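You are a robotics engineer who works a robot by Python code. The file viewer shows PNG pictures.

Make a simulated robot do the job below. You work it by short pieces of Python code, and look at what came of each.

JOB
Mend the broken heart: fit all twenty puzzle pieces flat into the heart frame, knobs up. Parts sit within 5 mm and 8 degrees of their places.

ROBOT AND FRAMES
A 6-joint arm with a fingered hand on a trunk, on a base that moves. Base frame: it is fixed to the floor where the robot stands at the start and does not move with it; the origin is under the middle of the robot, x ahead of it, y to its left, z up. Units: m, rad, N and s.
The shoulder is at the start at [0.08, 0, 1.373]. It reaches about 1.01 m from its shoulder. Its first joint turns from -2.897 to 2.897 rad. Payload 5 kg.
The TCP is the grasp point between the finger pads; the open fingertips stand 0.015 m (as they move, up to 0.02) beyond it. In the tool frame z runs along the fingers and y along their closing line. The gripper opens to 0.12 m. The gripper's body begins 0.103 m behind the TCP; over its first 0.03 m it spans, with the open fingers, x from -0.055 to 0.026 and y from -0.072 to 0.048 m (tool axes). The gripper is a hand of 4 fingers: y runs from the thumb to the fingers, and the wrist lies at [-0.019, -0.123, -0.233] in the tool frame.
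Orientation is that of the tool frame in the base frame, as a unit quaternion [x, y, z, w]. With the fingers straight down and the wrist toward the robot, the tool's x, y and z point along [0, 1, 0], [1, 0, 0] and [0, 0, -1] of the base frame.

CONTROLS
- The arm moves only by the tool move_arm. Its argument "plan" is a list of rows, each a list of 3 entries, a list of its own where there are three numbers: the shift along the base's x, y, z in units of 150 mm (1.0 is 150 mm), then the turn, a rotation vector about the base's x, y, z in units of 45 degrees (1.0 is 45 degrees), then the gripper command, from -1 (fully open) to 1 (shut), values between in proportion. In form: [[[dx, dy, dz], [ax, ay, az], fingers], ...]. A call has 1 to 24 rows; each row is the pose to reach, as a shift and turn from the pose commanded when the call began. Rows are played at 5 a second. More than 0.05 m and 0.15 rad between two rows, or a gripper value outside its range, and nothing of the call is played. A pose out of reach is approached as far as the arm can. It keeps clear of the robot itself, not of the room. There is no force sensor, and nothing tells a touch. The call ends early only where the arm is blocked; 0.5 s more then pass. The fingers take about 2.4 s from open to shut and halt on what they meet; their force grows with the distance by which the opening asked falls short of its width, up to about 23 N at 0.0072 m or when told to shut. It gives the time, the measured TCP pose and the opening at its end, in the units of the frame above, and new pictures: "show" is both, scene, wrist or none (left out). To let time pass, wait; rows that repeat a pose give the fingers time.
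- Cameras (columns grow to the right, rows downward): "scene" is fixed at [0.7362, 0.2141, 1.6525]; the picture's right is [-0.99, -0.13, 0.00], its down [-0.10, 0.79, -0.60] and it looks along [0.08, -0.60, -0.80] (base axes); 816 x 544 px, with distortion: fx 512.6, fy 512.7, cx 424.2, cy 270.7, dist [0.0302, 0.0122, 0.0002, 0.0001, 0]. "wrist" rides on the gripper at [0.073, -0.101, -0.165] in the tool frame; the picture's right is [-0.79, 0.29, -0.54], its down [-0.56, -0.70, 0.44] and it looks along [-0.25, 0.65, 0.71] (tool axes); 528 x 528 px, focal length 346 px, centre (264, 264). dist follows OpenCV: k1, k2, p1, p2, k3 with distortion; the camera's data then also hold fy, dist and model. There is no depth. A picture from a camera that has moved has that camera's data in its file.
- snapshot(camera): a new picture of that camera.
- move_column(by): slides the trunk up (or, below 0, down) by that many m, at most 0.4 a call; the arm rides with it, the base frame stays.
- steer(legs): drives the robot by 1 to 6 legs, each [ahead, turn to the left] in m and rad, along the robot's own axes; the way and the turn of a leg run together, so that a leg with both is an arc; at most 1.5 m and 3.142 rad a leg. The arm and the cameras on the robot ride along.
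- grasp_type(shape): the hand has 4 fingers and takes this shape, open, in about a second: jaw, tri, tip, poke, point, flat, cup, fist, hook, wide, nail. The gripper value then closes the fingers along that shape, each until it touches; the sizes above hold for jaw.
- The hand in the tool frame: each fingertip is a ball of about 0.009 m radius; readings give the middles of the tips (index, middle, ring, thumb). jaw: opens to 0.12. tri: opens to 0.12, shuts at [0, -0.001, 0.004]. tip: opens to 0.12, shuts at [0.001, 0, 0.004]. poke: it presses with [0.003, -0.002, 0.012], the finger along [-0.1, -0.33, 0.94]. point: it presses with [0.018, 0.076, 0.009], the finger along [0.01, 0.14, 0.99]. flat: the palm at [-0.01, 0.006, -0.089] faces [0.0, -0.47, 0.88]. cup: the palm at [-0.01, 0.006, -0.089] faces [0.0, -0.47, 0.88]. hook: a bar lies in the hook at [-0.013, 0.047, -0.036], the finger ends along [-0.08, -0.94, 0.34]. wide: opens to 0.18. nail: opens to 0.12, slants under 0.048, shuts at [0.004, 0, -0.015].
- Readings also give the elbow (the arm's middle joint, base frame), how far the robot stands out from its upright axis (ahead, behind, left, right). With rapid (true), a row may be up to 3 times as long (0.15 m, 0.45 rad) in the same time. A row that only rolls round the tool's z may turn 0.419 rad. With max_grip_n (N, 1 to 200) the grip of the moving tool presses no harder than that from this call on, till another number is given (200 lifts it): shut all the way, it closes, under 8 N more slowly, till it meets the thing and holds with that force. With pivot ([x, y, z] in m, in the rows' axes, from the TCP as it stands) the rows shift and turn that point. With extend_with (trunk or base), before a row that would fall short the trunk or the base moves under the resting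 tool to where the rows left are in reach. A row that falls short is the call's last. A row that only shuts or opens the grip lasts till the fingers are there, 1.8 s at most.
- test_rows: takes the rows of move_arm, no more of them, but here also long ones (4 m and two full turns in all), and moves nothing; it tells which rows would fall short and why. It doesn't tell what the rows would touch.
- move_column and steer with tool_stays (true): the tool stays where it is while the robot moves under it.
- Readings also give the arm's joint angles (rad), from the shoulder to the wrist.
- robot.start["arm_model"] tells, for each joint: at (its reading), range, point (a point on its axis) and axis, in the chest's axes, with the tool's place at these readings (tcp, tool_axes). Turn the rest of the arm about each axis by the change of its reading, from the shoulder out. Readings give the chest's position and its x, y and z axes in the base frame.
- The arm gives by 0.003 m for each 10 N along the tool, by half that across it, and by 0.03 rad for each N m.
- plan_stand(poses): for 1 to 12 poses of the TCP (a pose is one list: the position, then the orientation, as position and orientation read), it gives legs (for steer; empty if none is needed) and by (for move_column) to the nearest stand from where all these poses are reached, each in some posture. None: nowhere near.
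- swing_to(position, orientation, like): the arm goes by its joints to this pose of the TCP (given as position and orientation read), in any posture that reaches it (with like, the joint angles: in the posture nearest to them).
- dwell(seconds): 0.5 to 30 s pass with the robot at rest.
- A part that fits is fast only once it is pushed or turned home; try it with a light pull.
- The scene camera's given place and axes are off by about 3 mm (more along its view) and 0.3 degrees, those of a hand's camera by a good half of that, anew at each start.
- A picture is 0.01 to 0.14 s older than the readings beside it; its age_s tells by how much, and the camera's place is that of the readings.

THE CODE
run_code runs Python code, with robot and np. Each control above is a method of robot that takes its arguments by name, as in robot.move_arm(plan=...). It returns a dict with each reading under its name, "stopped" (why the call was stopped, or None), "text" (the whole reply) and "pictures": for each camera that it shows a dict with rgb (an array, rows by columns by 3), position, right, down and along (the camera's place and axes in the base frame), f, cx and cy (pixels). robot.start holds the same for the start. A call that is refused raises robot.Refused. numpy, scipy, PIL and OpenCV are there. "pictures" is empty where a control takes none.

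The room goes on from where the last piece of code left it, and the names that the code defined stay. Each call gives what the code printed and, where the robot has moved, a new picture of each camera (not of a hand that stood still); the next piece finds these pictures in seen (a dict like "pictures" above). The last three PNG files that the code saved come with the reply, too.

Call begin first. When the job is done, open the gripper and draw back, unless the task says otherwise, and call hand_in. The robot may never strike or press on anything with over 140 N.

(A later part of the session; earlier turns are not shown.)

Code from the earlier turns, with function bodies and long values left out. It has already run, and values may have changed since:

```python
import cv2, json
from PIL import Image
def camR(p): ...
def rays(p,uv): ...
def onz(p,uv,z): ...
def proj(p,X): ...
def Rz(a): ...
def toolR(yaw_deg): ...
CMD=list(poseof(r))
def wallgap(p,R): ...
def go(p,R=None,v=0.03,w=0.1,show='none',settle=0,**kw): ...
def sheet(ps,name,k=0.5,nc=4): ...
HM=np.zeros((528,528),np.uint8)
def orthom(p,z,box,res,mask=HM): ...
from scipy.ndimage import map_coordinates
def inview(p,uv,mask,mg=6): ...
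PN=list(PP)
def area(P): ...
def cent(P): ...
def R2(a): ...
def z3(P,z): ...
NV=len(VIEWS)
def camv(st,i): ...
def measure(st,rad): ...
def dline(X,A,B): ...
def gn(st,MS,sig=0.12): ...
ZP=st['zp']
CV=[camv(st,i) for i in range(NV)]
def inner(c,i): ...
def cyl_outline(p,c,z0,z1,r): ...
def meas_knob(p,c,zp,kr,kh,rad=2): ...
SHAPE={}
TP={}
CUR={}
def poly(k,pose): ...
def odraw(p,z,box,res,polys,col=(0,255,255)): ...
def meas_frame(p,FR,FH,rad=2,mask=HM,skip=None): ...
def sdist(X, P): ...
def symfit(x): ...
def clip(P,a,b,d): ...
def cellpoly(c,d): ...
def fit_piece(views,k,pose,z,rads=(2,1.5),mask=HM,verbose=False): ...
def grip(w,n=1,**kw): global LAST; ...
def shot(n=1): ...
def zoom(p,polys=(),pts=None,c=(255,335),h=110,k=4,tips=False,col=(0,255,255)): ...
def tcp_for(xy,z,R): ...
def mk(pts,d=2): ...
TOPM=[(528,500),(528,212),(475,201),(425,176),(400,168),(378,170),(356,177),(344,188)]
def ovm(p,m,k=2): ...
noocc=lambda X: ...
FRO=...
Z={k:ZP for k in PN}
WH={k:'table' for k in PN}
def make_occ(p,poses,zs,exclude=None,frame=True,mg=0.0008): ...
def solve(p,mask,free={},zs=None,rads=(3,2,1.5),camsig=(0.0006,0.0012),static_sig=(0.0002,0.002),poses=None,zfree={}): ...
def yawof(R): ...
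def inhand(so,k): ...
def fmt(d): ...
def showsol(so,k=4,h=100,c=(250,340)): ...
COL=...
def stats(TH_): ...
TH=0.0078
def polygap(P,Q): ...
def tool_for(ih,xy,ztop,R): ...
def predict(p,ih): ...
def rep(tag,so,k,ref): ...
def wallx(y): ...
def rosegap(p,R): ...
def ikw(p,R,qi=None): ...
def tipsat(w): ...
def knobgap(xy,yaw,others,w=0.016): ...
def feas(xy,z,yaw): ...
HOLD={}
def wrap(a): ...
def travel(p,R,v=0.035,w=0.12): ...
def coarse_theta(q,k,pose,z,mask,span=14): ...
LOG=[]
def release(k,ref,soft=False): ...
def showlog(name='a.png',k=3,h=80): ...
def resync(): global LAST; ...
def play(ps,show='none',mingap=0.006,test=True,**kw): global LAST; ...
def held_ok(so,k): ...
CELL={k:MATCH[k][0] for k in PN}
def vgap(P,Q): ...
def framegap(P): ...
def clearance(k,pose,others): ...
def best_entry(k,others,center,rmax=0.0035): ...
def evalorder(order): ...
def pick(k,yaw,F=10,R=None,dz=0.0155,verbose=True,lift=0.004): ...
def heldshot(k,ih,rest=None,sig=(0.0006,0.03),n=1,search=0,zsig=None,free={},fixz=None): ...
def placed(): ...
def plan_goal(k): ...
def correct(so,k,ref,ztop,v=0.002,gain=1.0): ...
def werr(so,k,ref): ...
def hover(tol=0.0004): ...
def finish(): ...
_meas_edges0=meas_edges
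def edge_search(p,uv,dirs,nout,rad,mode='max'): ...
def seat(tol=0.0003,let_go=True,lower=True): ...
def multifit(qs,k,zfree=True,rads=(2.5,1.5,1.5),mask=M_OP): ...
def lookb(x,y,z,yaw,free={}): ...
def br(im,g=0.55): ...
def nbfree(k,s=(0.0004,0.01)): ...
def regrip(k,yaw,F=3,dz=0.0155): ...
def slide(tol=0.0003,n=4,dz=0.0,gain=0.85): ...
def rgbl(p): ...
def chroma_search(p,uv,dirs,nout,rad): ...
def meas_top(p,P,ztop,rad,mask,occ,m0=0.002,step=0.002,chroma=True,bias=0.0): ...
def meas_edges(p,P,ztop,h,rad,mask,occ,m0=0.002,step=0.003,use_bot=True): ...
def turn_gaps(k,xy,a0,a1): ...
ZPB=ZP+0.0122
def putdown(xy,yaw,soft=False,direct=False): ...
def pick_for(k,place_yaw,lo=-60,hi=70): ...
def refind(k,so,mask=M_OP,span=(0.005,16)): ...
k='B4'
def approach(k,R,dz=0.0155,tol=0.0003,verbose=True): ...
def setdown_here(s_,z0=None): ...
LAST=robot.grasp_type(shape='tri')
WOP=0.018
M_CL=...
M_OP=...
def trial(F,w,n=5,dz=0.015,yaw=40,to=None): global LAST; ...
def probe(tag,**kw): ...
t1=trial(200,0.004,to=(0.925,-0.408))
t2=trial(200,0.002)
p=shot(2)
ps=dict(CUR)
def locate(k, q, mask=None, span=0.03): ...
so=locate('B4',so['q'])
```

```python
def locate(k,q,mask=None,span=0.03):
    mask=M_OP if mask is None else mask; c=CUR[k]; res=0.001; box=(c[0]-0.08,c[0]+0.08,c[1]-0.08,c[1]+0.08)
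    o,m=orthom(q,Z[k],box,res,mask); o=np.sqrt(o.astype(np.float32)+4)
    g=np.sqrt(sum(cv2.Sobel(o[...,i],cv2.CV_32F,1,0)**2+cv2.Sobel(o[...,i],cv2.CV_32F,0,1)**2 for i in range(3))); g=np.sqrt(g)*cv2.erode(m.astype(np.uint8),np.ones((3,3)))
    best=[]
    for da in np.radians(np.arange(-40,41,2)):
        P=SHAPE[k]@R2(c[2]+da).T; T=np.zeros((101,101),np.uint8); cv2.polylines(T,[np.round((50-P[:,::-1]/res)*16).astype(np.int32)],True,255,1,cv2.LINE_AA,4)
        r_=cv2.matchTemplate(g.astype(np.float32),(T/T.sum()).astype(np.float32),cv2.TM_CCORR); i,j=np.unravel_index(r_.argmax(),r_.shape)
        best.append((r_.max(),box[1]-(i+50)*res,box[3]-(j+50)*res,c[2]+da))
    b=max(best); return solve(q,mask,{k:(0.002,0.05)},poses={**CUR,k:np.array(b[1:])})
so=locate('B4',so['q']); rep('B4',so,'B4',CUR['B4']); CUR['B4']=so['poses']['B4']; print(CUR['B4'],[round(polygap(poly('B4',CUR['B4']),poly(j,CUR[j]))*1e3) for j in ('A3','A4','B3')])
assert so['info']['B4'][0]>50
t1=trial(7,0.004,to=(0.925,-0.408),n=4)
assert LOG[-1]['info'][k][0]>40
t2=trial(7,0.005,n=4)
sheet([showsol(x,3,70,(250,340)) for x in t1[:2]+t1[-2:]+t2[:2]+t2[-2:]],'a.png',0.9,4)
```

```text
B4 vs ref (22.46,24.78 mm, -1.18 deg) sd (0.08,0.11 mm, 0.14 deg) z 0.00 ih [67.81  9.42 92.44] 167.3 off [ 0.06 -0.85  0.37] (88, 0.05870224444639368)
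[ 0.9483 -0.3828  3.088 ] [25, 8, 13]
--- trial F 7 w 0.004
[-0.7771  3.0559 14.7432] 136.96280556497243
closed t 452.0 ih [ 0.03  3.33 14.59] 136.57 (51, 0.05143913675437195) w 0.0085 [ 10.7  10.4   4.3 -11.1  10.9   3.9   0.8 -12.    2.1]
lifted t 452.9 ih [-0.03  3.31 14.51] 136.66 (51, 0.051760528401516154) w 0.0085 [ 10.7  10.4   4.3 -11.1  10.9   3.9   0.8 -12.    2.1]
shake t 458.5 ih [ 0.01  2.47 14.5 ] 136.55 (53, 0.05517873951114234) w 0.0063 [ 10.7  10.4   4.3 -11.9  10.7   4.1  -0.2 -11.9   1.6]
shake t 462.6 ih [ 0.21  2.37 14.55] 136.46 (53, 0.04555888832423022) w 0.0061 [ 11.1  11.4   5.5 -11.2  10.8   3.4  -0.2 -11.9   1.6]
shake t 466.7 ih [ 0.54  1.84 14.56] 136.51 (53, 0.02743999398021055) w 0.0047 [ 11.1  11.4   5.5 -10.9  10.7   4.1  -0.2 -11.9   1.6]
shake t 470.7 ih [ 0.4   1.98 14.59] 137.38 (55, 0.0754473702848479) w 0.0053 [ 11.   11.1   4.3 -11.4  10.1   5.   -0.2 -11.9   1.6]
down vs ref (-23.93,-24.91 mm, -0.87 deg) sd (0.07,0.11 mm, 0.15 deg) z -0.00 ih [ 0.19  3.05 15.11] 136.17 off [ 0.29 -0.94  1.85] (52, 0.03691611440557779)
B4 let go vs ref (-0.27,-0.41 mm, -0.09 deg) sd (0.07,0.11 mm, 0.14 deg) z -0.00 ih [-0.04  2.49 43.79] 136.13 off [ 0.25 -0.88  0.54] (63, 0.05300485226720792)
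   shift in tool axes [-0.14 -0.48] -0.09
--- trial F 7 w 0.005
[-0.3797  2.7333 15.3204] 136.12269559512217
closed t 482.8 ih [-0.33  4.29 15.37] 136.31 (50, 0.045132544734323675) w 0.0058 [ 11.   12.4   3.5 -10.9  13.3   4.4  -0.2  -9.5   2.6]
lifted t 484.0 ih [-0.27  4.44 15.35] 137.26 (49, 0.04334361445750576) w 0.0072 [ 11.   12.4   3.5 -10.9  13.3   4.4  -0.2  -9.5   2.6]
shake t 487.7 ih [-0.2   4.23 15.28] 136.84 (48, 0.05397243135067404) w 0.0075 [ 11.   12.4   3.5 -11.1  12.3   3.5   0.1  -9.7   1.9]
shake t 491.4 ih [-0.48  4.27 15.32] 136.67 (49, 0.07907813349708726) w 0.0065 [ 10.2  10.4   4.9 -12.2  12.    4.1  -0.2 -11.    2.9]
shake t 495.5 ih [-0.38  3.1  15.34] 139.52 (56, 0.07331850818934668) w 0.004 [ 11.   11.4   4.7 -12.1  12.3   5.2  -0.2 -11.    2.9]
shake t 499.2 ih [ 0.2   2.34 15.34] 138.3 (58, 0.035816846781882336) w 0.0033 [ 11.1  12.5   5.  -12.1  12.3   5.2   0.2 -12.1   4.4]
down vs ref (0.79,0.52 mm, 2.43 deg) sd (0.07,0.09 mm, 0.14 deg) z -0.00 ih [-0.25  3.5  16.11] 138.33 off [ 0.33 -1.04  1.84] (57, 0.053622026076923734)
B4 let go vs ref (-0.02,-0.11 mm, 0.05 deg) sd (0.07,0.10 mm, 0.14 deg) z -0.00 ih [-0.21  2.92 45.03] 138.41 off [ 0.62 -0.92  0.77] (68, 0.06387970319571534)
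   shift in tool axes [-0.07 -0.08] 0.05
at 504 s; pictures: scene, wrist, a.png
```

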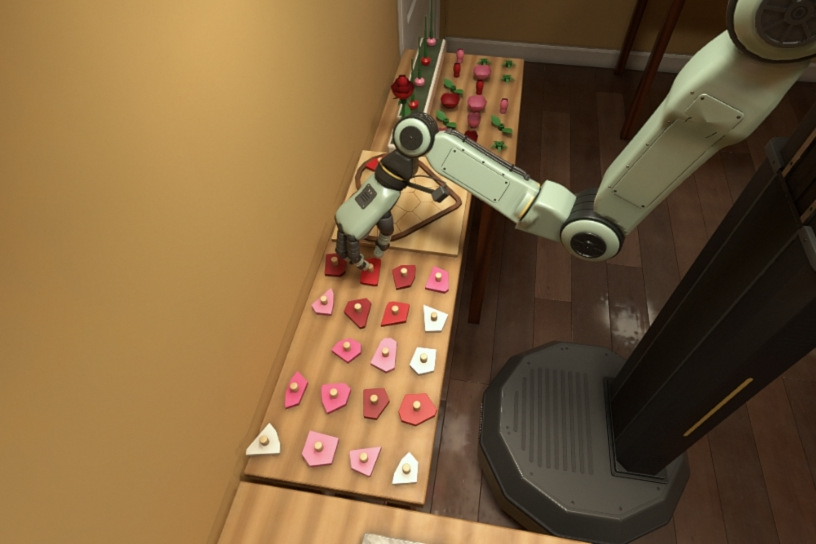

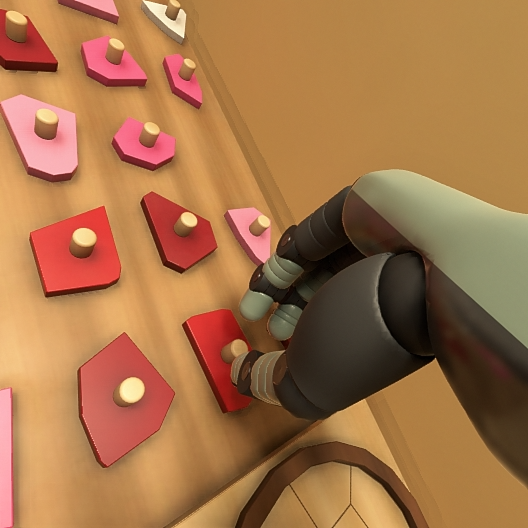

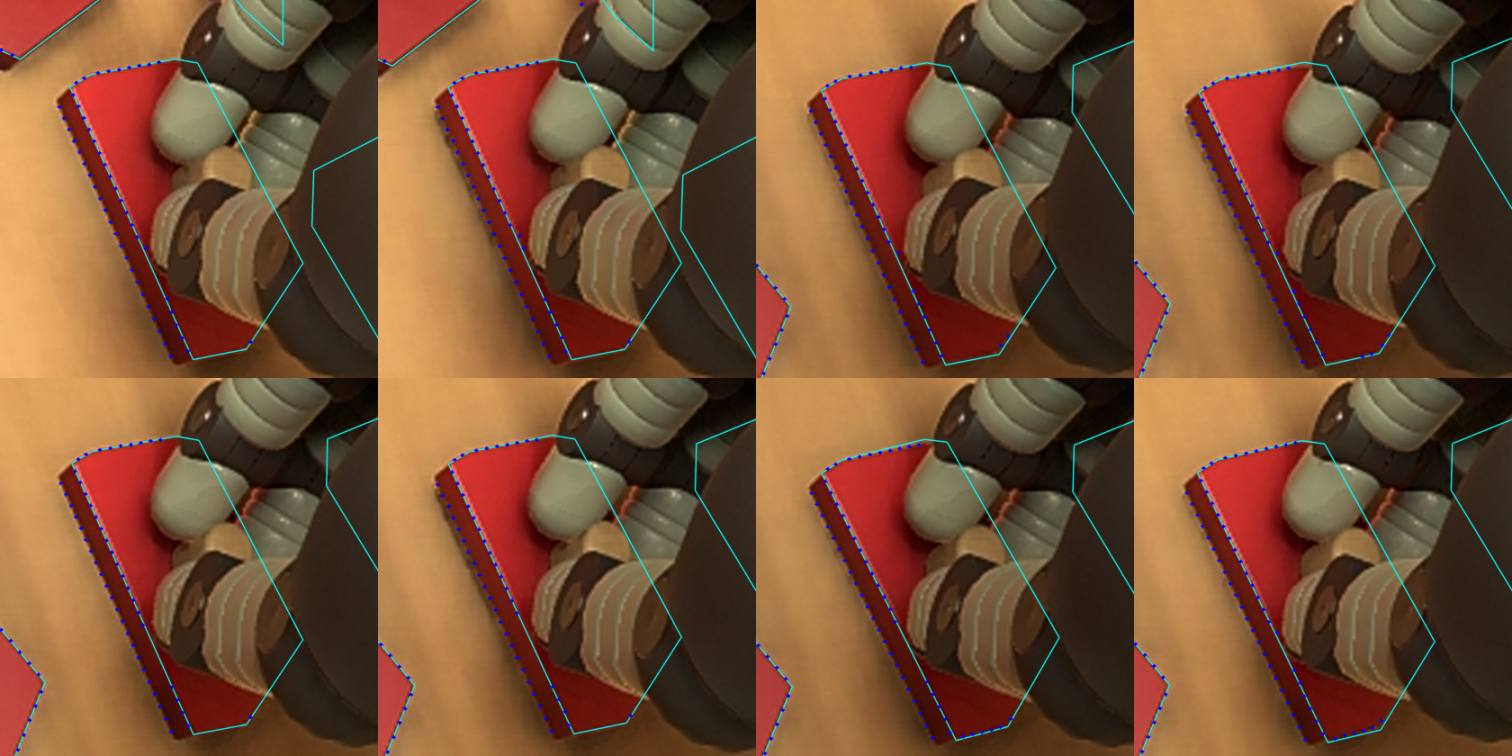

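```python
WCL=0.004; FCL=7; KT=np.array([-0.0002,0.003]); OFFC=np.array([0.0003,-0.001,0.0007])
def expected(so,k):
    q=so['q']; return None
def held_ok(so,k,nmin=12):
    n,med=so['info'].get(k,(0,9))
    if n<nmin or med>0.3 or LAST['width']<0.001 or np.linalg.norm(so['ih'][:2]-KT)>0.0035:
        LOG.append(so); showlog(); raise RuntimeError('held piece not seen well: %s %s %s %s'%(n,med,LAST['width'],so['ih']))
def pick(k,yaw,R=None,lift=True):
    R=toolR(yaw) if R is None else R
    s0=approach(k,R,dz=0.015,tol=0.0007,verbose=False); CUR[k]=s0['poses'][k]; ih=inhand(s0,k)
    grip(WCL,8,max_grip_n=FCL)
    s1=heldshot(k,ih,search=8,sig=(0.0015,0.03),fixz=Z[k],free=nbfree(k) if WH[k]=='board' else {}); rep(k+' closed',s1,k,CUR[k])
    HOLD.clear(); HOLD.update(k=k,ih=s1['ih'],so=s1); LOG[:]=[s1]; held_ok(s1,k)
    if lift:
        go(CMD[0]+[0,0,0.005],v=0.004,settle=2)
        s2=heldshot(k,s1['ih'],search=6,sig=(0.001,0.03)); rep(k+' lifted',s2,k,CUR[k]); held_ok(s2,k); HOLD['ih']=s2['ih']; HOLD['so']=s2; WH[k]='hand'
def carry(xy,ztop,R):
    k=HOLD['k']; p=tool_for(HOLD['ih'],xy,ztop,R)-OFFC
    zs_=ztop+0.016+0.002   # stop above knob height first and check the hold
    travel(p+[0,0,0.016],R)
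    so=heldshot(k,HOLD['ih'],search=10,sig=(0.001,0.03)); held_ok(so,k); HOLD['ih']=so['ih']; HOLD['so']=so
    return so
def putdown(xy,yaw):
    k=HOLD['k'];ih=HOLD['ih'];R=toolR(yaw); ref=np.r_[xy,ih[3]+np.radians(yaw)]
    gaps=[polygap(poly(k,ref),poly(j,CUR[j])) for j in PN if j!=k]; assert min(gaps)>0.005,min(gaps)
    so=carry(xy,ZP+0.003,R); rep(k+' over',so,k,ref)
    go(CMD[0]+[0,0,ZP+0.002-so['zs'][k]],v=0.006); go(CMD[0]+[0,0,-0.0024],v=0.0012,settle=3)
    s2=heldshot(k,so['ih'],fixz=ZP,sig=(0.001,0.03)); rep(k+' down',s2,k,ref)
    CUR[k]=s2['poses'][k];Z[k]=ZP;WH[k]='table'; LOG.append(s2)
    return release(k,ref)
def hover(tol=0.0004):
    k=HOLD['k'];ih=HOLD['ih']; goal,entry,cl=plan_goal(k); HOLD.update(goal=goal,entry=entry,cl=cl)
    yaw=np.degrees(wrap(-ih[3])); R=toolR(yaw); kg=knobgap(goal[:2],yaw,[CUR[j][:2] for j in placed() if j!=k],WOP)
    p=tool_for(ih,entry[:2],ZPB+0.011,R); print('place yaw %.1f knob gap %.1f wall gap %.1f'%(yaw,kg*1e3,wallgap(p,R)*1e3)); assert kg>0.0015 and wallgap(p,R)>0.009
    so=carry(entry[:2],ZPB+0.011,R); rep('over',so,k,entry); LOG[:]=[]
    for it in range(4):
        correct(so,k,entry,ZPB+0.0105,v=0.006,gain=1 if it==0 else 0.7)
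        so=heldshot(k,HOLD['ih']); rep('hover',so,k,entry); held_ok(so,k); HOLD['ih']=so['ih']; HOLD['so']=so
        if werr(so,k,entry)<max(tol,cl*0.33) : break
    LOG.append(so); return so
def insert():
    k=HOLD['k'];entry=HOLD['entry'];so=HOLD['so']; nb=nbfree(k)
    go(CMD[0]+[0,0,ZPB+0.003-so['zs'][k]],v=0.002,settle=2)
    s1=heldshot(k,so['ih'],free=nb,sig=(0.001,0.03)); rep('in',s1,k,entry); LOG.append(s1); held_ok(s1,k)
    if np.linalg.norm(s1['ih'][:2]-so['ih'][:2])>0.0013 or abs(s1['ih'][3]-so['ih'][3])>0.04 or s1['zs'][k]>ZPB+0.0048:
        showlog(); raise RuntimeError('piece may rest on an edge')
    go(CMD[0]+[0,0,ZPB-0.0003-s1['zs'][k]],v=0.002,settle=3)
    so=heldshot(k,s1['ih'],fixz=ZPB,free=nb,n=2,sig=(0.0008,0.02)); rep('down',so,k,entry); HOLD['so']=so; held_ok(so,k)
def slide(tol=0.0004,n=5,gain=0.85):
    k=HOLD['k'];goal=HOLD['goal'];so=HOLD['so']
    for it in range(n):
        if werr(so,k,goal)<tol+0.0001*max(0,it-1): break
        correct(so,k,goal,so['zs'][k],v=0.001,gain=gain)
        so=heldshot(k,so['ih'],fixz=ZPB,free=nbfree(k),n=2,sig=(0.0008,0.02)); rep('slide',so,k,goal); HOLD['so']=so; held_ok(so,k)
    LOG.append(so)
def pick_for(k,place_yaw,lo=-60,hi=70):
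    y=place_yaw+np.degrees(wrap(CUR[k][2])); print(k,'pick yaw %.0f'%y); assert lo<=y<=hi
    pick(k,y)
pick('B4',60); putdown(CUR['B4'][:2],-50); showlog(); print(np.degrees(CUR['B4'][2]))
```

```text
B4 closed vs ref (0.10,0.25 mm, -0.63 deg) sd (0.09,0.09 mm, 0.15 deg) z 0.00 ih [-0.42  3.34 14.71] 117.9 off [ 0.11 -0.89  0.37] (63, 0.07327430692953638)
B4 lifted vs ref (-0.27,0.44 mm, -1.17 deg) sd (0.09,0.09 mm, 0.14 deg) z 4.93 ih [-0.21  3.52 14.63] 117.36 off [-0.17 -0.96  0.22] (61, 0.07550107591464507)
B4 over vs ref (-0.14,0.58 mm, 1.33 deg) sd (0.13,0.11 mm, 0.15 deg) z 19.43 ih [-0.31  3.17 14.59] 118.92 off [ 0.41 -0.58  1.08] (63, 0.09320420299068843)
B4 down vs ref (0.27,0.55 mm, 0.23 deg) sd (0.11,0.10 mm, 0.16 deg) z 0.00 ih [-0.1   3.4  15.04] 117.77 off [ 0.48 -0.56  1.93] (63, 0.1283114184786585)
B4 let go vs ref (0.25,0.30 mm, 0.18 deg) sd (0.11,0.11 mm, 0.16 deg) z 0.00 ih [ 0.01  3.66 43.73] 117.82 off [ 0.19 -0.58  0.62] (67, 0.07917287069956341)
   shift in tool axes [-0.18  0.18] -0.05
67.53633721474546
at 524 s; pictures: scene, wrist, a.png
```

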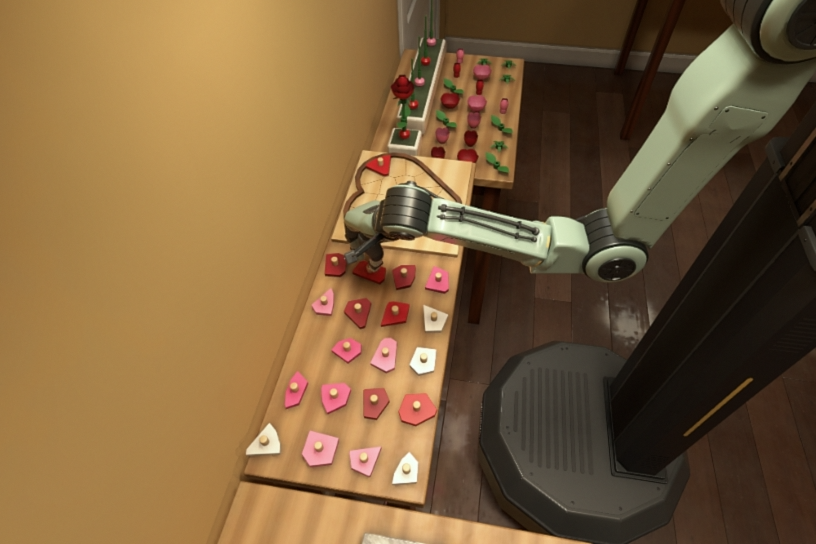

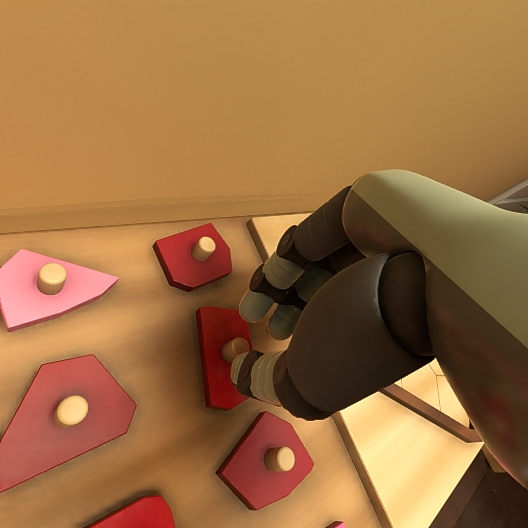

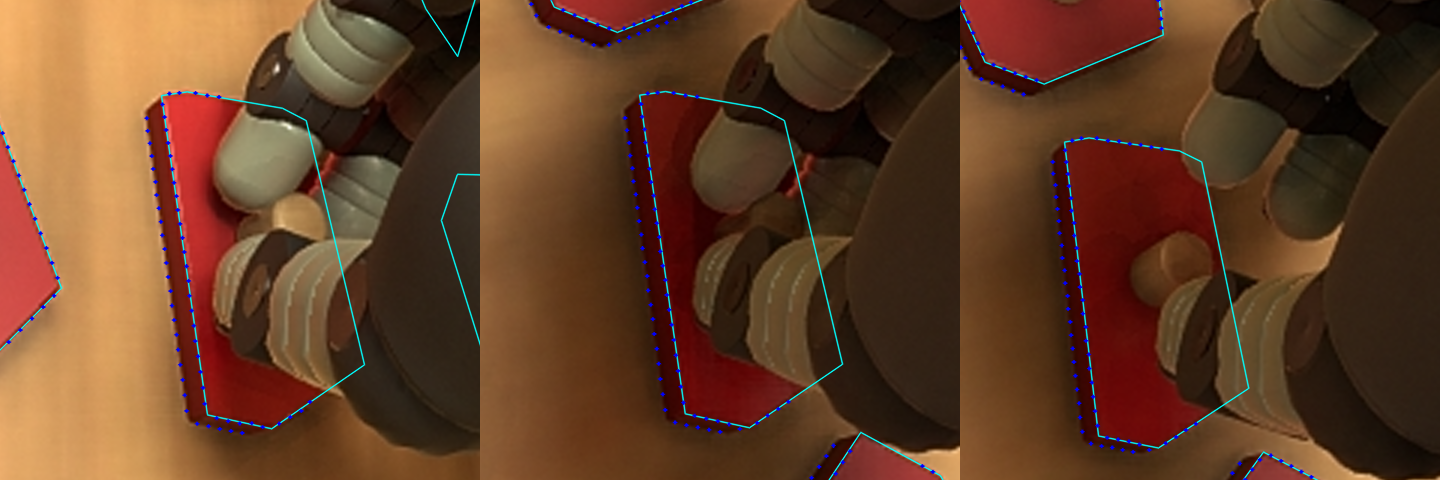

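```python
def place(k,place_yaw):
    pick_for(k,place_yaw); hover(); insert(); slide(); finish(); showlog()
place('B4',-45)
```

```text
B4 pick yaw 23
B4 closed vs ref (-0.21,0.03 mm, -0.24 deg) sd (0.08,0.13 mm, 0.32 deg) z -0.00 ih [-0.07  3.1  15.4 ] 44.93 off [ 0.07 -1.25  2.2 ] (39, 0.04390146909308187)
B4 lifted vs ref (-0.36,0.07 mm, 0.50 deg) sd (0.08,0.14 mm, 0.33 deg) z 3.31 ih [-0.02  2.89 15.4 ] 45.64 off [ 0.12 -1.18  0.51] (39, 0.05827202991992109)
B4 cell 16 goal bias [ 0.33 -0.2 ] gaps: frame 0.32 [1.14] entry [-1.7  3. ] clearance 2.62
place yaw -45.6 knob gap 6.7 wall gap 84.2
over vs ref (-0.24,-0.43 mm, 0.15 deg) sd (0.20,0.10 mm, 0.51 deg) z 39.20 ih [-0.24  3.45 15.41] 45.99 off [-0.23 -0.78  0.69] (23, 0.15314980218999671)
hover vs ref (-0.39,-0.20 mm, 0.03 deg) sd (0.17,0.10 mm, 0.45 deg) z 22.89 ih [-0.46  3.11 15.43] 45.85 off [-0.24 -1.07  0.9 ] (33, 0.17155800889206638)
in vs ref (0.51,0.01 mm, -0.04 deg) sd (0.15,0.09 mm, 0.43 deg) z 15.15 ih [ 0.05  3.08 15.46] 45.8 off [ 0.34 -1.23  0.88] (35, 0.13896187801386728)
down vs ref (0.79,0.86 mm, -0.32 deg) sd (0.15,0.08 mm, 0.41 deg) z 12.20 ih [ 0.21  3.16 15.4 ] 45.51 off [ 0.42 -0.44  1.12] (35, 0.10561071221330387)
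slide vs ref (-0.75,0.69 mm, -0.12 deg) sd (0.15,0.09 mm, 0.40 deg) z 12.20 ih [ 0.44  2.65 15.8 ] 45.72 off [ 0.02 -0.83  1.53] (37, 0.12666454514082323)
slide vs ref (-0.06,0.55 mm, 0.69 deg) sd (0.14,0.08 mm, 0.40 deg) z 12.20 ih [ 0.01  2.78 15.46] 46.51 off [ 0.3  -0.01  1.19] (36, 0.10162110953024336)
slide vs ref (0.02,-0.20 mm, 0.52 deg) sd (0.13,0.08 mm, 0.38 deg) z 12.20 ih [ 0.25  2.59 15.63] 46.84 off [ 0.28 -0.59  1.36] (37, 0.08656976433485311)
let go vs ref (-0.08,-0.20 mm, 1.21 deg) sd (0.07,0.08 mm, 0.22 deg) z 12.20 ih [ 0.14  2.06 55.47] 47.54 off [ 0.45 -0.67  1.2 ] (63, 0.14878598124200584)
   vs target (0.25,-0.40 mm, 1.21 deg) frame gap 0.04 {'A2': '(1.04,0.91 mm, 0.19 deg)'}
at 550 s; pictures: scene, wrist, a.png
```

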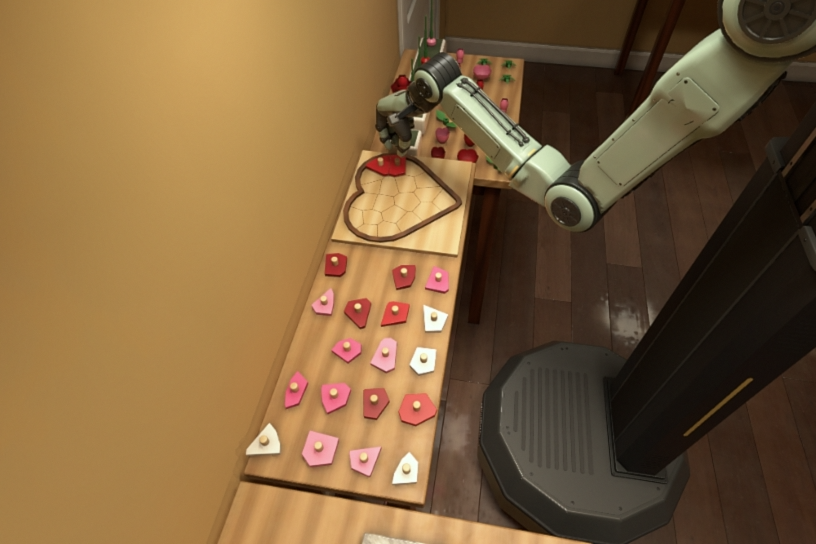

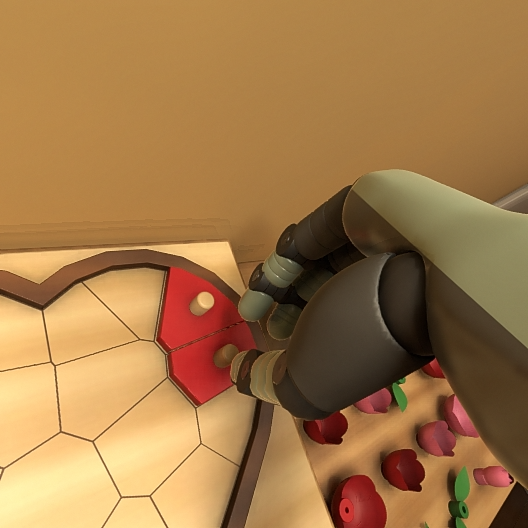

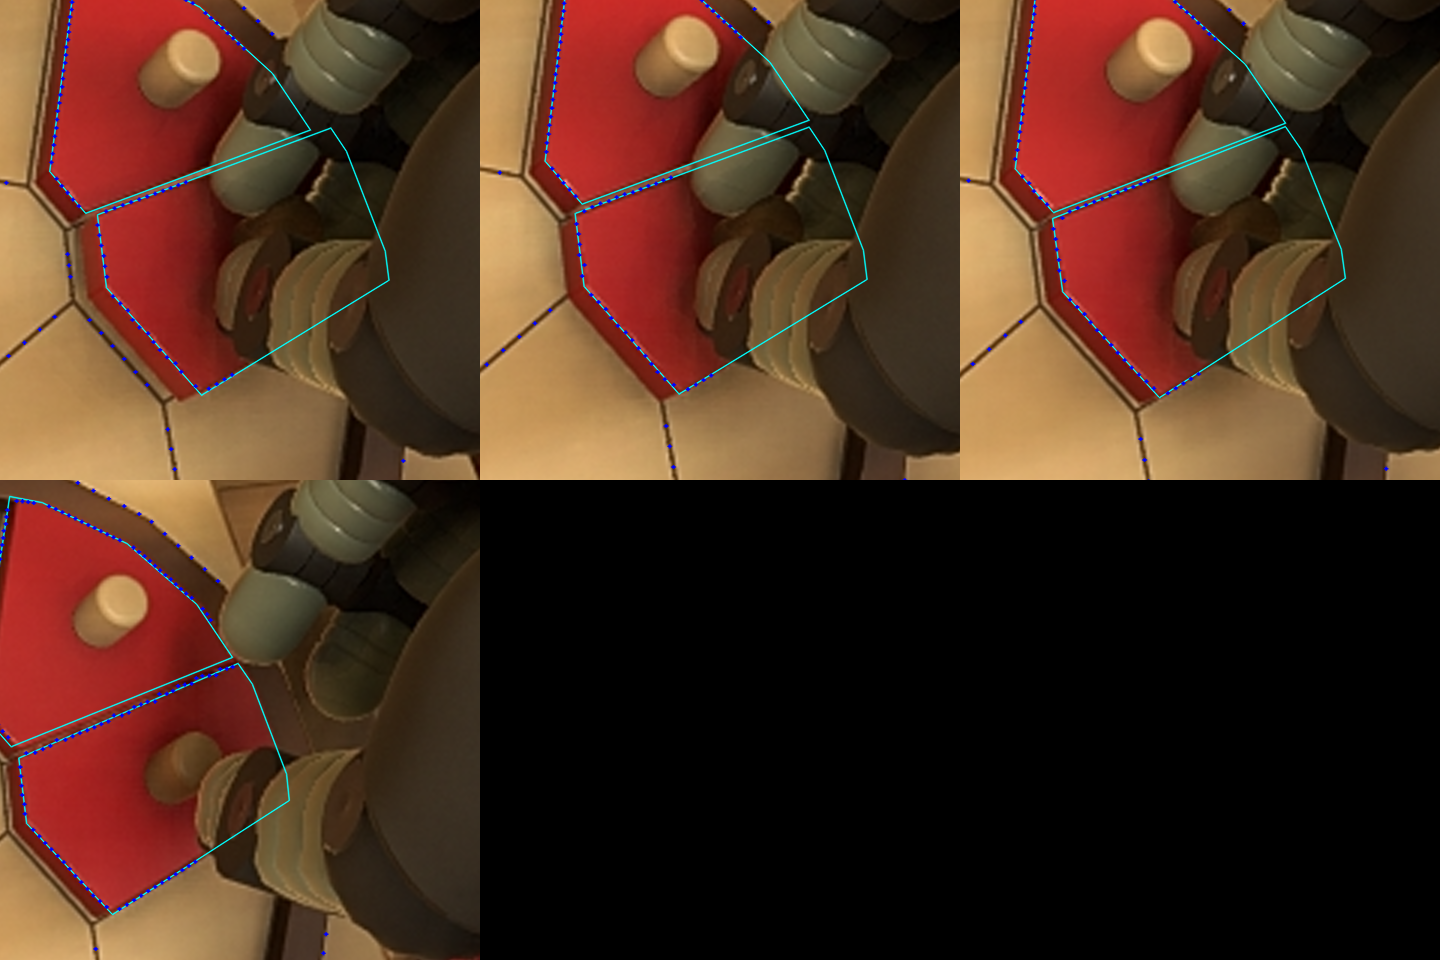

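```python
def inspect(views,ks=None,box=None,name='a.png',res=0.00025,update=True):
    ks=ks or placed(); free={j:(0.0008,0.02) for j in ks}
    ss=[lookb(*a,free=free) for a in views]; qs=[x['q'] for x in ss]
    for j in ks:
        seen_=[x for x in ss if j in x['info'] and x['info'][j][0]>15]
        if not seen_: continue
        old=CUR[j].copy(); CUR[j]=np.median([x['poses'][j] for x in seen_],0)
        pose,z,med,n=multifit([x['q'] for x in seen_],j,zfree=False,rads=(1.5,1.5)); p2,z2,_,_=multifit([x['q'] for x in seen_],j,zfree=True,rads=(1.5,))
        CUR[j]=pose if update else old
        print(j,'cell',CELL[j],'vs target',fmt(pose-TP[j]),'moved',fmt(pose-old),'n',n,'med %.2f'%med,'dz %.2f'%((z2-ZPB)*1e3),'frame %.2f'%(framegap(poly(j,pose))*1e3))
    if box is None:
        P=np.vstack([poly(j,CUR[j]) for j in ks]); box=(P[:,0].min()-0.015,P[:,0].max()+0.015,P[:,1].min()-0.015,P[:,1].max()+0.015)
    res=max(box[1]-box[0],box[3]-box[2])/750
    sheet([odraw(q,ZPB,box,res,[poly(j,CUR[j]) for j in placed()]) for q in qs],name,1,2)
    return qs
qs=inspect([(0.96,-0.745,0.885,5),(0.93,-0.76,0.885,-25)])
```

```text
A2 cell 20 vs target (0.29,-0.71 mm, 0.41 deg) moved (-0.07,-0.61 mm, 0.23 deg) n 197 med 0.06 dz 0.14 frame -0.35
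B4 cell 16 vs target (1.15,-0.60 mm, -0.89 deg) moved (0.90,-0.20 mm, -2.10 deg) n 123 med 0.25 dz 1.33 frame -0.46
at 555 s; pictures: scene, wrist, a.png
```

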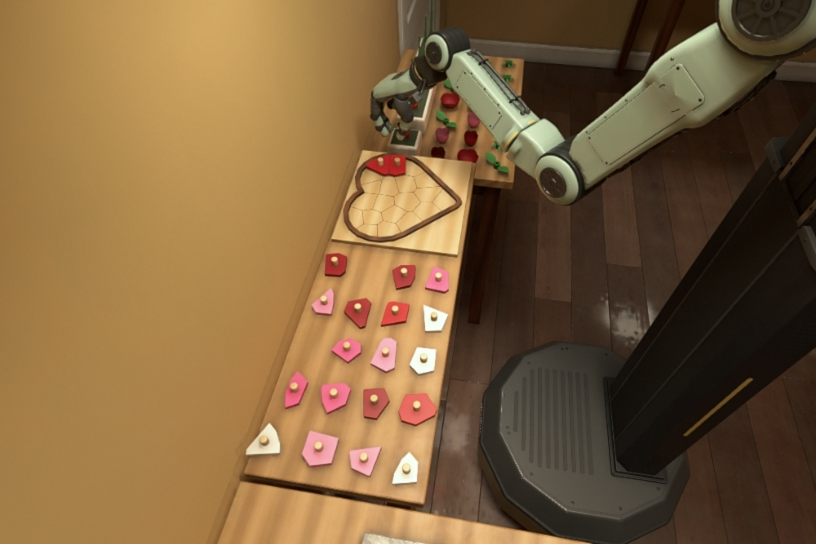

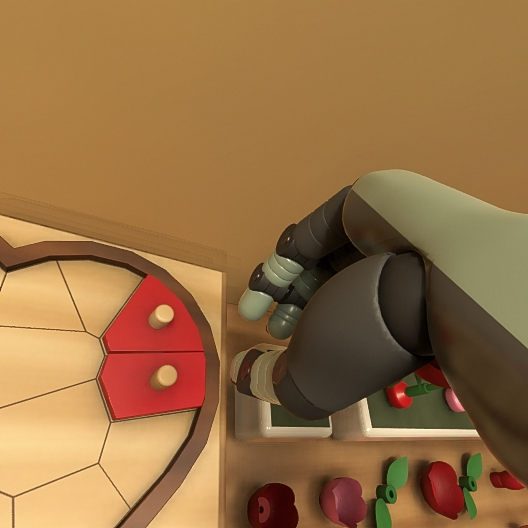

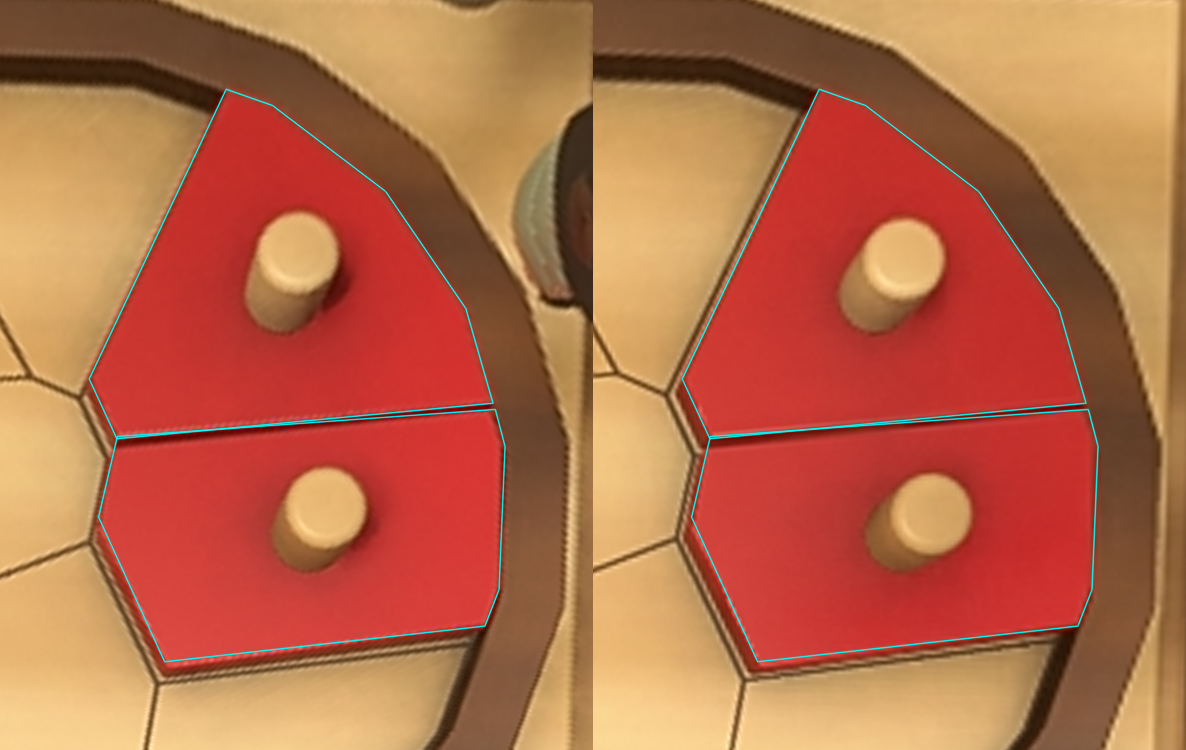

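```python
def drop_search(p,uv,dirs,nout,rad):
    ss=np.arange(-rad-2,rad+2.01,0.25); tt=np.linspace(-1,1,5)
    P=uv[:,None,None,:]+ss[None,:,None,None]*nout[:,None,None,:]+tt[None,None,:,None]*dirs[:,None,None,:]
    pr=np.stack([map_coordinates(c,[P[...,1],P[...,0]],order=1,mode='nearest').mean(2) for c in rgbl(p)],-1)
    ci=pr[:,:4].mean(1); nv=np.linalg.norm(ci,axis=1); v=ci/(nv[:,None]+1e-6)
    f=(pr*v[:,None]).sum(2); f=(f[:,2:]+2*f[:,1:-1]+f[:,:-2])/4; s2=ss[1:-1]
    g=f[:,:-4]-f[:,4:]; s3=s2[2:-2]; pk=(g[:,1:-1]>=g[:,:-2])&(g[:,1:-1]>=g[:,2:])&(np.abs(s3[1:-1])<=rad+0.3)
    k=np.argmax(g[:,1:-1]*pk*np.exp(-0.5*(s3[1:-1]/(1.2*rad))**2),1)+1; I=np.arange(len(k))
    a,b,c=g[I,k-1],g[I,k],g[I,k+1]; den=a-2*b+c
    off=np.where(den<0,0.5*(a-c)/np.minimum(den,-1e-9),0); ok=(b>=a)&(b>=c)&(b>np.maximum(4,0.07*nv))&(np.abs(s3[k])<=rad+0.3)
    return uv+nout*(s3[k]+0.25*off)[:,None],ok,b
def meas_top(p,P,ztop,rad,mask,occ,m0=0.002,step=0.002):
    n=len(P);Xs=[];Ds=[];Es=[]
    for i in range(n):
        a,b=P[i],P[(i+1)%n]; L=np.linalg.norm(b-a)
        if L<0.0035: continue
        ts=np.array([0.5]) if L<2*m0+0.002 else np.linspace(m0/L,1-m0/L,int((L-2*m0)/step)+2)
        Xs.append(a+np.outer(ts,b-a)); Ds.append(np.tile((b-a)/L,(len(ts),1))); Es+=[i]*len(ts)
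    X=z3(np.vstack(Xs),ztop);D=z3(np.vstack(Ds),0);N=np.c_[D[:,1],-D[:,0],D[:,2]];E=np.array(Es)
    fr=((X-p['position'])@camR(p))[:,2]>0.05
    X,D,N,E=X[fr],D[fr],N[fr],E[fr]
    if not len(X): return np.zeros((0,4))
    uv=proj(p,X); vis=inview(p,uv,mask)
    if not vis.any(): return np.zeros((0,4))
    d=proj(p,X+D*0.001)-uv; nn=np.c_[-d[:,1],d[:,0]]; nn/=np.linalg.norm(nn,axis=1,keepdims=True)
    nn*=np.sign(((proj(p,X+N*0.001)-uv)*nn).sum(1))[:,None]
    side=((proj(p,X-[0,0,TH])-uv)*nn).sum(1); vis&=~occ(X)&inview(p,uv-nn*3,mask); out=[]
    Y=X[:,:2]+N[:,:2]*0.004; across=np.zeros(len(X),bool); c=cent(P)
    if ztop<ZPB+0.006:
        for j in placed():
            if 0.012<np.linalg.norm(CUR[j][:2]-c)<0.085: across|=sdist(Y,poly(j,CUR[j]))<0
    else:
        Y=onz(p,uv+nn*1.5,ZPB)[:,:2]; over=np.zeros(len(X),bool)
        for j in placed():
            if 0.012<np.linalg.norm(CUR[j][:2]-c)<0.085: over|=sdist(Y,poly(j,CUR[j]))<0.001
        vis&=~(over&(side<1.8))
    for fn,sel in ((drop_search,(side>1.8)|across),(chroma_search,(side<0.6)&~across)):
        sel=sel&vis
        if sel.any():
            m,ok,b=fn(p,uv[sel],d[sel],nn[sel],rad); out.append(np.c_[E[sel],m,np.zeros(len(m))][ok])
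    return np.vstack(out) if out else np.zeros((0,4))
rows=[]
for i in range(9,NV):
    q=CV[i]
    for k in PN:
        if k in ('D1','D3','B2','A2','B4','B3') or np.linalg.norm(CUR[k][:2]-q['position'][:2])>0.25: continue
        P=poly(k,CUR[k]); m=meas_top(q,P,ZP,1.5,HM,make_occ(q,{k:CUR[k]},{k:ZP},k,frame=False))
        if not len(m): continue
        a=m[:,0].astype(int); d=rays(q,m[:,1:3]);o=q['position']; d=d*((ZP-o[2])/d[:,2])[:,None]; X=o+d
        r_,nn,t=dline(X[:,:2],P[a],P[(a+1)%len(P)]); tanv=(nn*d[:,:2]).sum(1)/d[:,2]
        rows+=[('wplrd'.index(COL[k]),0,tanv[j],r_[j]*1e3) for j in range(len(m))]
rows=np.array(rows)
for c in range(5):
    out=[]
    for lo,hi in ((-2,-0.2),(-0.2,0.1),(0.1,0.3),(0.3,0.6),(0.6,2)):
        x=rows[(rows[:,0]==c)&(rows[:,2]>lo)&(rows[:,2]<=hi),3]
        out.append('%5.2f±%.2f(%d)'%(np.median(x),np.median(np.abs(x-np.median(x))),len(x)) if len(x) else '-')
    print('wplrd'[c],*out)
def refit(qs,ks=None,name='a.png',box=None,show=True):
    ks=ks or placed(); free={j:(0.0008,0.02) for j in ks}
    ss=[solve(q,M_OP,free) for q in qs]; qs=[x['q'] for x in ss]
    for j in ks:
        seen_=[x for x in ss if j in x['info'] and x['info'][j][0]>20]
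        if not seen_: continue
        old=CUR[j].copy(); CUR[j]=np.median([x['poses'][j] for x in seen_],0)
        pose,z,med,n=multifit([x['q'] for x in seen_],j,zfree=False,rads=(1.5,1.5)); p2,z2,_,_=multifit([x['q'] for x in seen_],j,zfree=True,rads=(1.5,))
        CUR[j]=pose
        print(j,'cell',CELL[j],'vs target',fmt(pose-TP[j]),'moved',fmt(pose-old),'n',n,'med %.2f'%med,'dz %.2f'%((z2-ZPB)*1e3),'frame %.2f'%(framegap(poly(j,pose))*1e3))
    if box is None:
        P=np.vstack([poly(j,CUR[j]) for j in ks]); box=(P[:,0].min()-0.015,P[:,0].max()+0.015,P[:,1].min()-0.015,P[:,1].max()+0.015)
    res=max(box[1]-box[0],box[3]-box[2])/750
    if show: sheet([odraw(q,ZPB,box,res,[poly(j,CUR[j]) for j in placed()]) for q in qs],name,1,2)
    return qs
def inspect(views,ks=None,**kw):
    qs=[]
    for x,y,z,yaw in views: travel([x,y,z],toolR(yaw)); qs.append(shot(2))
    return refit(qs,ks,**kw)
qs=refit(qs); 
so=solve(LOG[-1]['q'],M_OP,{'B4':(0.001,0.03),'A2':(0.0003,0.008)}); rep('B4',so,'B4',TP['B4']); rep('A2',so,'A2',TP['A2'])
```

```text
w  0.05±0.07(386)  0.00±0.07(276)  0.13±0.07(173)  0.06±0.11(130)  0.04±0.08(65)
p  0.04±0.08(561)  0.06±0.10(326) -0.09±0.19(209) -0.04±0.12(297) -0.03±0.09(119)
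l  0.01±0.08(1050) -0.07±0.08(446) -0.10±0.07(207)  0.01±0.10(525)  0.01±0.09(190)
r -0.12±0.06(291) -0.02±0.09(189) -0.42±0.06(93) -0.29±0.09(174) -0.13±0.13(11)
d -0.11±0.06(608) -0.05±0.11(332) -0.36±0.12(196) -0.26±0.12(305) -0.16±0.07(65)
A2 cell 20 vs target (0.35,-0.74 mm, 0.42 deg) moved (0.07,-0.03 mm, 0.01 deg) n 202 med 0.06 dz 0.05 frame -0.41
B4 cell 16 vs target (0.22,-0.78 mm, 0.83 deg) moved (-0.93,-0.18 mm, 1.71 deg) n 163 med 0.12 dz 0.06 frame -0.29
B4 vs ref (0.04,-0.45 mm, 1.22 deg) sd (0.07,0.09 mm, 0.22 deg) z 12.20 ih [-0.08  1.97 55.59] 47.54 off [ 0.4  -0.58  1.32] (62, 0.16296775021215365)
A2 vs ref (0.48,-0.80 mm, 0.40 deg) sd (0.07,0.07 mm, 0.18 deg) z 12.19 ih [32.5  27.13 55.79] 46.72 off [ 0.4  -0.58  1.32] (91, 0.2293582399178868)
at 555 s; pictures: a.png
```

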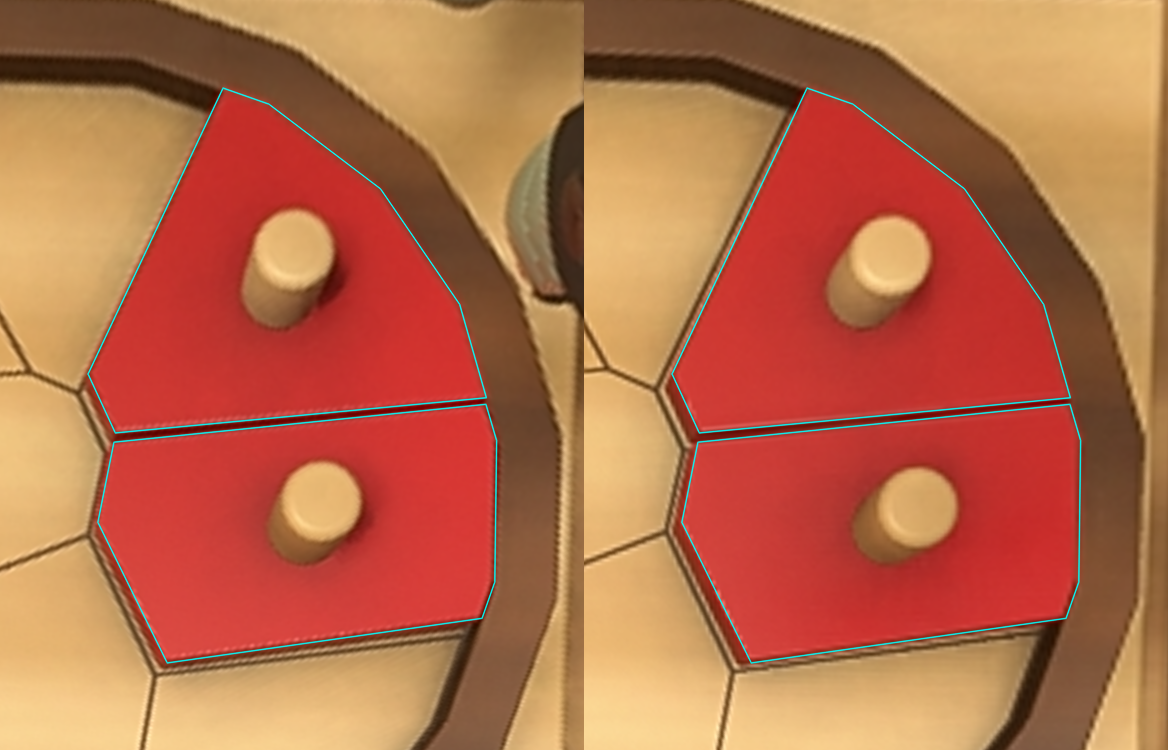

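```python
AREA={k:area(SHAPE[k]) for k in PN}
_drop=drop_search;_chroma=chroma_search;BI=[0,0]
def drop_search(p,uv,dirs,nout,rad):
    m,ok,b=_drop(p,uv+nout*-BI[0],dirs,nout,rad); return m+nout*BI[0],ok,b
def chroma_search(p,uv,dirs,nout,rad):
    m,ok,b=_chroma(p,uv+nout*-BI[1],dirs,nout,rad); return m+nout*BI[1],ok,b
def meas_edges(p,P,ztop,h,rad,mask,occ,m0=0.002,step=0.003,use_bot=True):
    if P is not FRO and P[:,1].mean()<-0.48: 
        a=area(P); k=min(PN,key=lambda j:abs(AREA[j]-a)); BI[:]=(0.38,0.13) if COL[k] in 'rd' else (0.0,0.0)
        return meas_top(p,P,ztop,rad,mask,occ)
    return _meas_edges0(p,P,ztop,h,rad,mask,occ,m0,step,use_bot)
qs=refit(qs,show=False)
place('A3',-12)
```

```text
A2 cell 20 vs target (0.17,-0.86 mm, 0.26 deg) moved (-0.19,-0.12 mm, -0.16 deg) n 202 med 0.07 dz 1.15 frame -0.40
B4 cell 16 vs target (0.44,-0.70 mm, 0.78 deg) moved (0.22,0.08 mm, -0.05 deg) n 163 med 0.11 dz 0.83 frame -0.20
A3 pick yaw -52
A3 closed vs ref (0.16,0.51 mm, -1.37 deg) sd (0.20,0.18 mm, 0.33 deg) z -0.00 ih [ 0.54  2.9  14.97] 10.94 off [-0.3  -1.02  0.93] (38, 0.0948644352893374)
A3 lifted vs ref (0.56,0.58 mm, -0.80 deg) sd (0.20,0.18 mm, 0.35 deg) z 4.59 ih [ 0.55  2.82 14.92] 11.5 off [ 0.14 -1.02  0.46] (37, 0.10830979717749997)
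A3 cell 15 goal bias [ 0.35 -0.38] gaps: frame 0.37 [0.89] entry [-1.2  3.3] clearance 1.66
place yaw -11.5 knob gap 5.9 wall gap 110.1
Traceback (most recent call last):
  File "code66", line 3, in place
    pick_for(k,place_yaw); hover(); insert(); slide(); finish(); showlog()
                           ~~~~~^^
  File "code65", line 36, in hover
    so=carry(entry[:2],ZPB+0.011,R); rep('over',so,k,entry); LOG[:]=[]
  File "code65", line 22, in carry
    so=heldshot(k,HOLD['ih'],search=10,sig=(0.001,0.03)); held_ok(so,k); HOLD['ih']=so['ih']; HOLD['so']=so
                                                          ~~~~~~~^^^^^^
  File "code65", line 8, in held_ok
    LOG.append(so); showlog(); raise RuntimeError('held piece not seen well: %s %s %s %s'%(n,med,LAST['width'],so['ih']))
                               ^^^^^^^^^^^^^^^^^^^^^^^^^^^^^^^^^^^^^^^^^^^^^^^^^^^^^^^^^^^^^^^^^^^^^^^^^^^^^^^^^^^^^^^^^^
RuntimeError: held piece not seen well: 3 0.01741774252285249 0.0056 [0.0015 0.0035 0.0149 0.181 ]
at 571 s; pictures: scene, wrist, a.png
```

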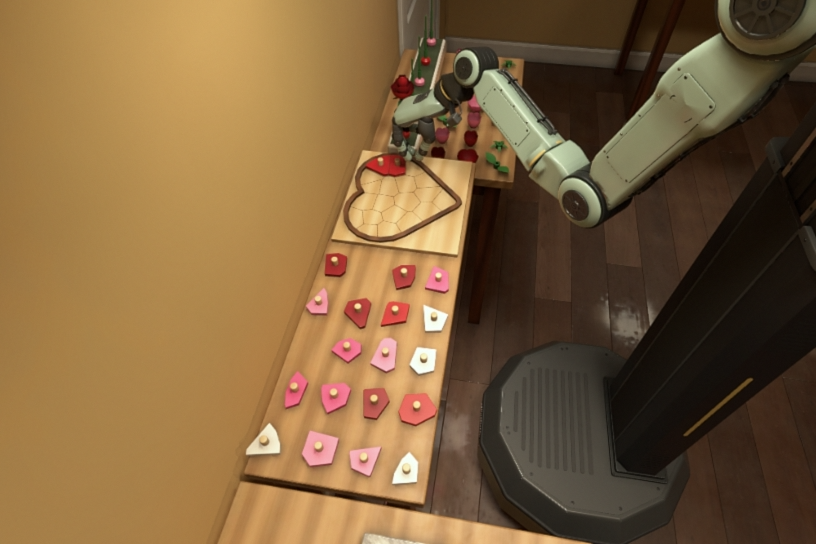

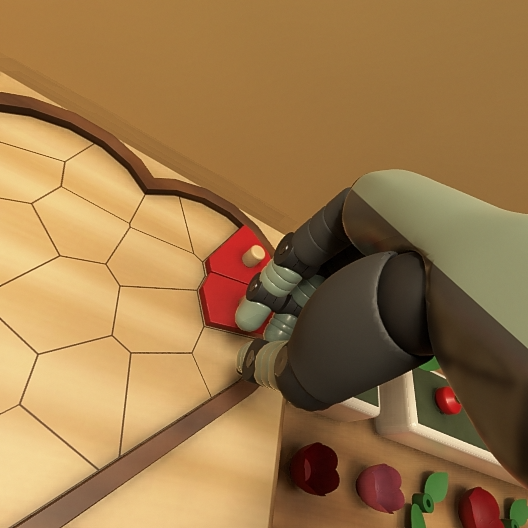

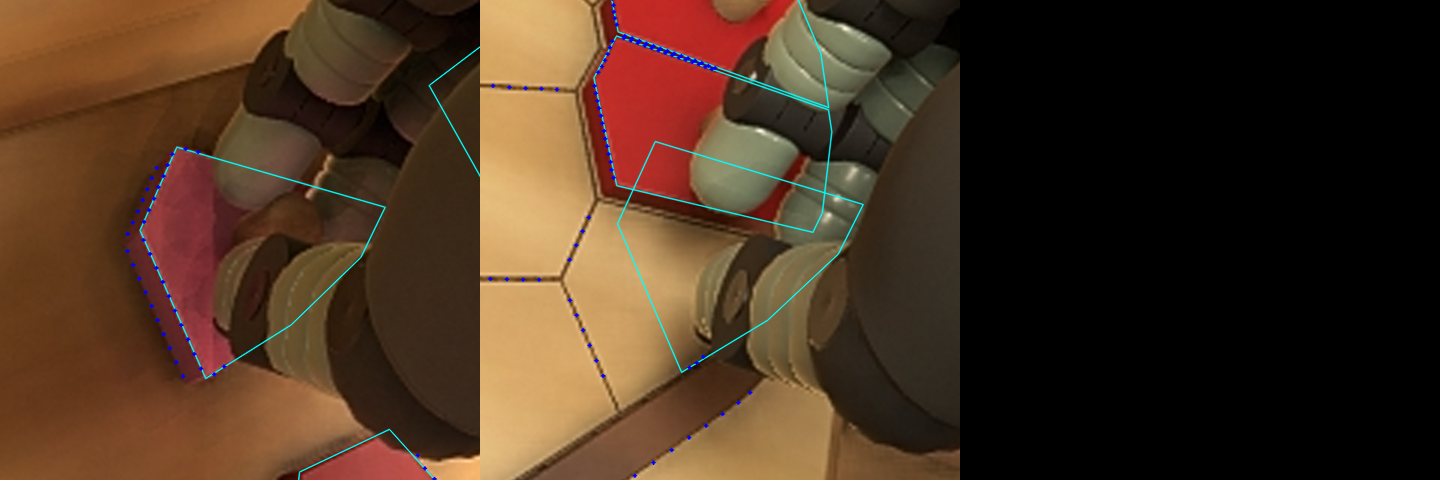

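```python
print(LAST['fingertips'])
HOLD.clear(); WH['A3']='table'; grip(WOP,3)
BI[:]=[0,0]
travel([0.97,-0.37,0.89],toolR(-10))
p=shot(2); ps=dict(CUR); ps.pop('A3'); so=solve(p,M_OP,poses=ps)
so=locate('A3',so['q']); rep('A3',so,'A3',CUR['A3']); print(toolR(-52).T@np.r_[so['poses']['A3'][:2]-CUR['A3'][:2],0])
Image.fromarray(odraw(so['q'],ZP,(0.93,1.07,-0.40,-0.25),0.0002,[poly('A3',CUR['A3']),poly('A3',so['poses']['A3'])])).save('b.png')
CUR['A3']=so['poses']['A3']
```

```text
[[0.0113, 0.0105, 0.0049], [-0.0104, 0.0107, 0.0052], [-0.0325, -0.0084, -0.0649], [-0.0001, -0.0131, 0.0034]]
A3 vs ref (10.60,1.18 mm, 4.73 deg) sd (0.17,0.21 mm, 0.22 deg) z -0.00 ih [61.75 29.56 82.98] -24.72 off [-0.42 -1.64  0.52] (57, 0.12593472168455008)
[0.0091 0.0056 0.    ]
at 576 s; pictures: scene, wrist, b.png
```

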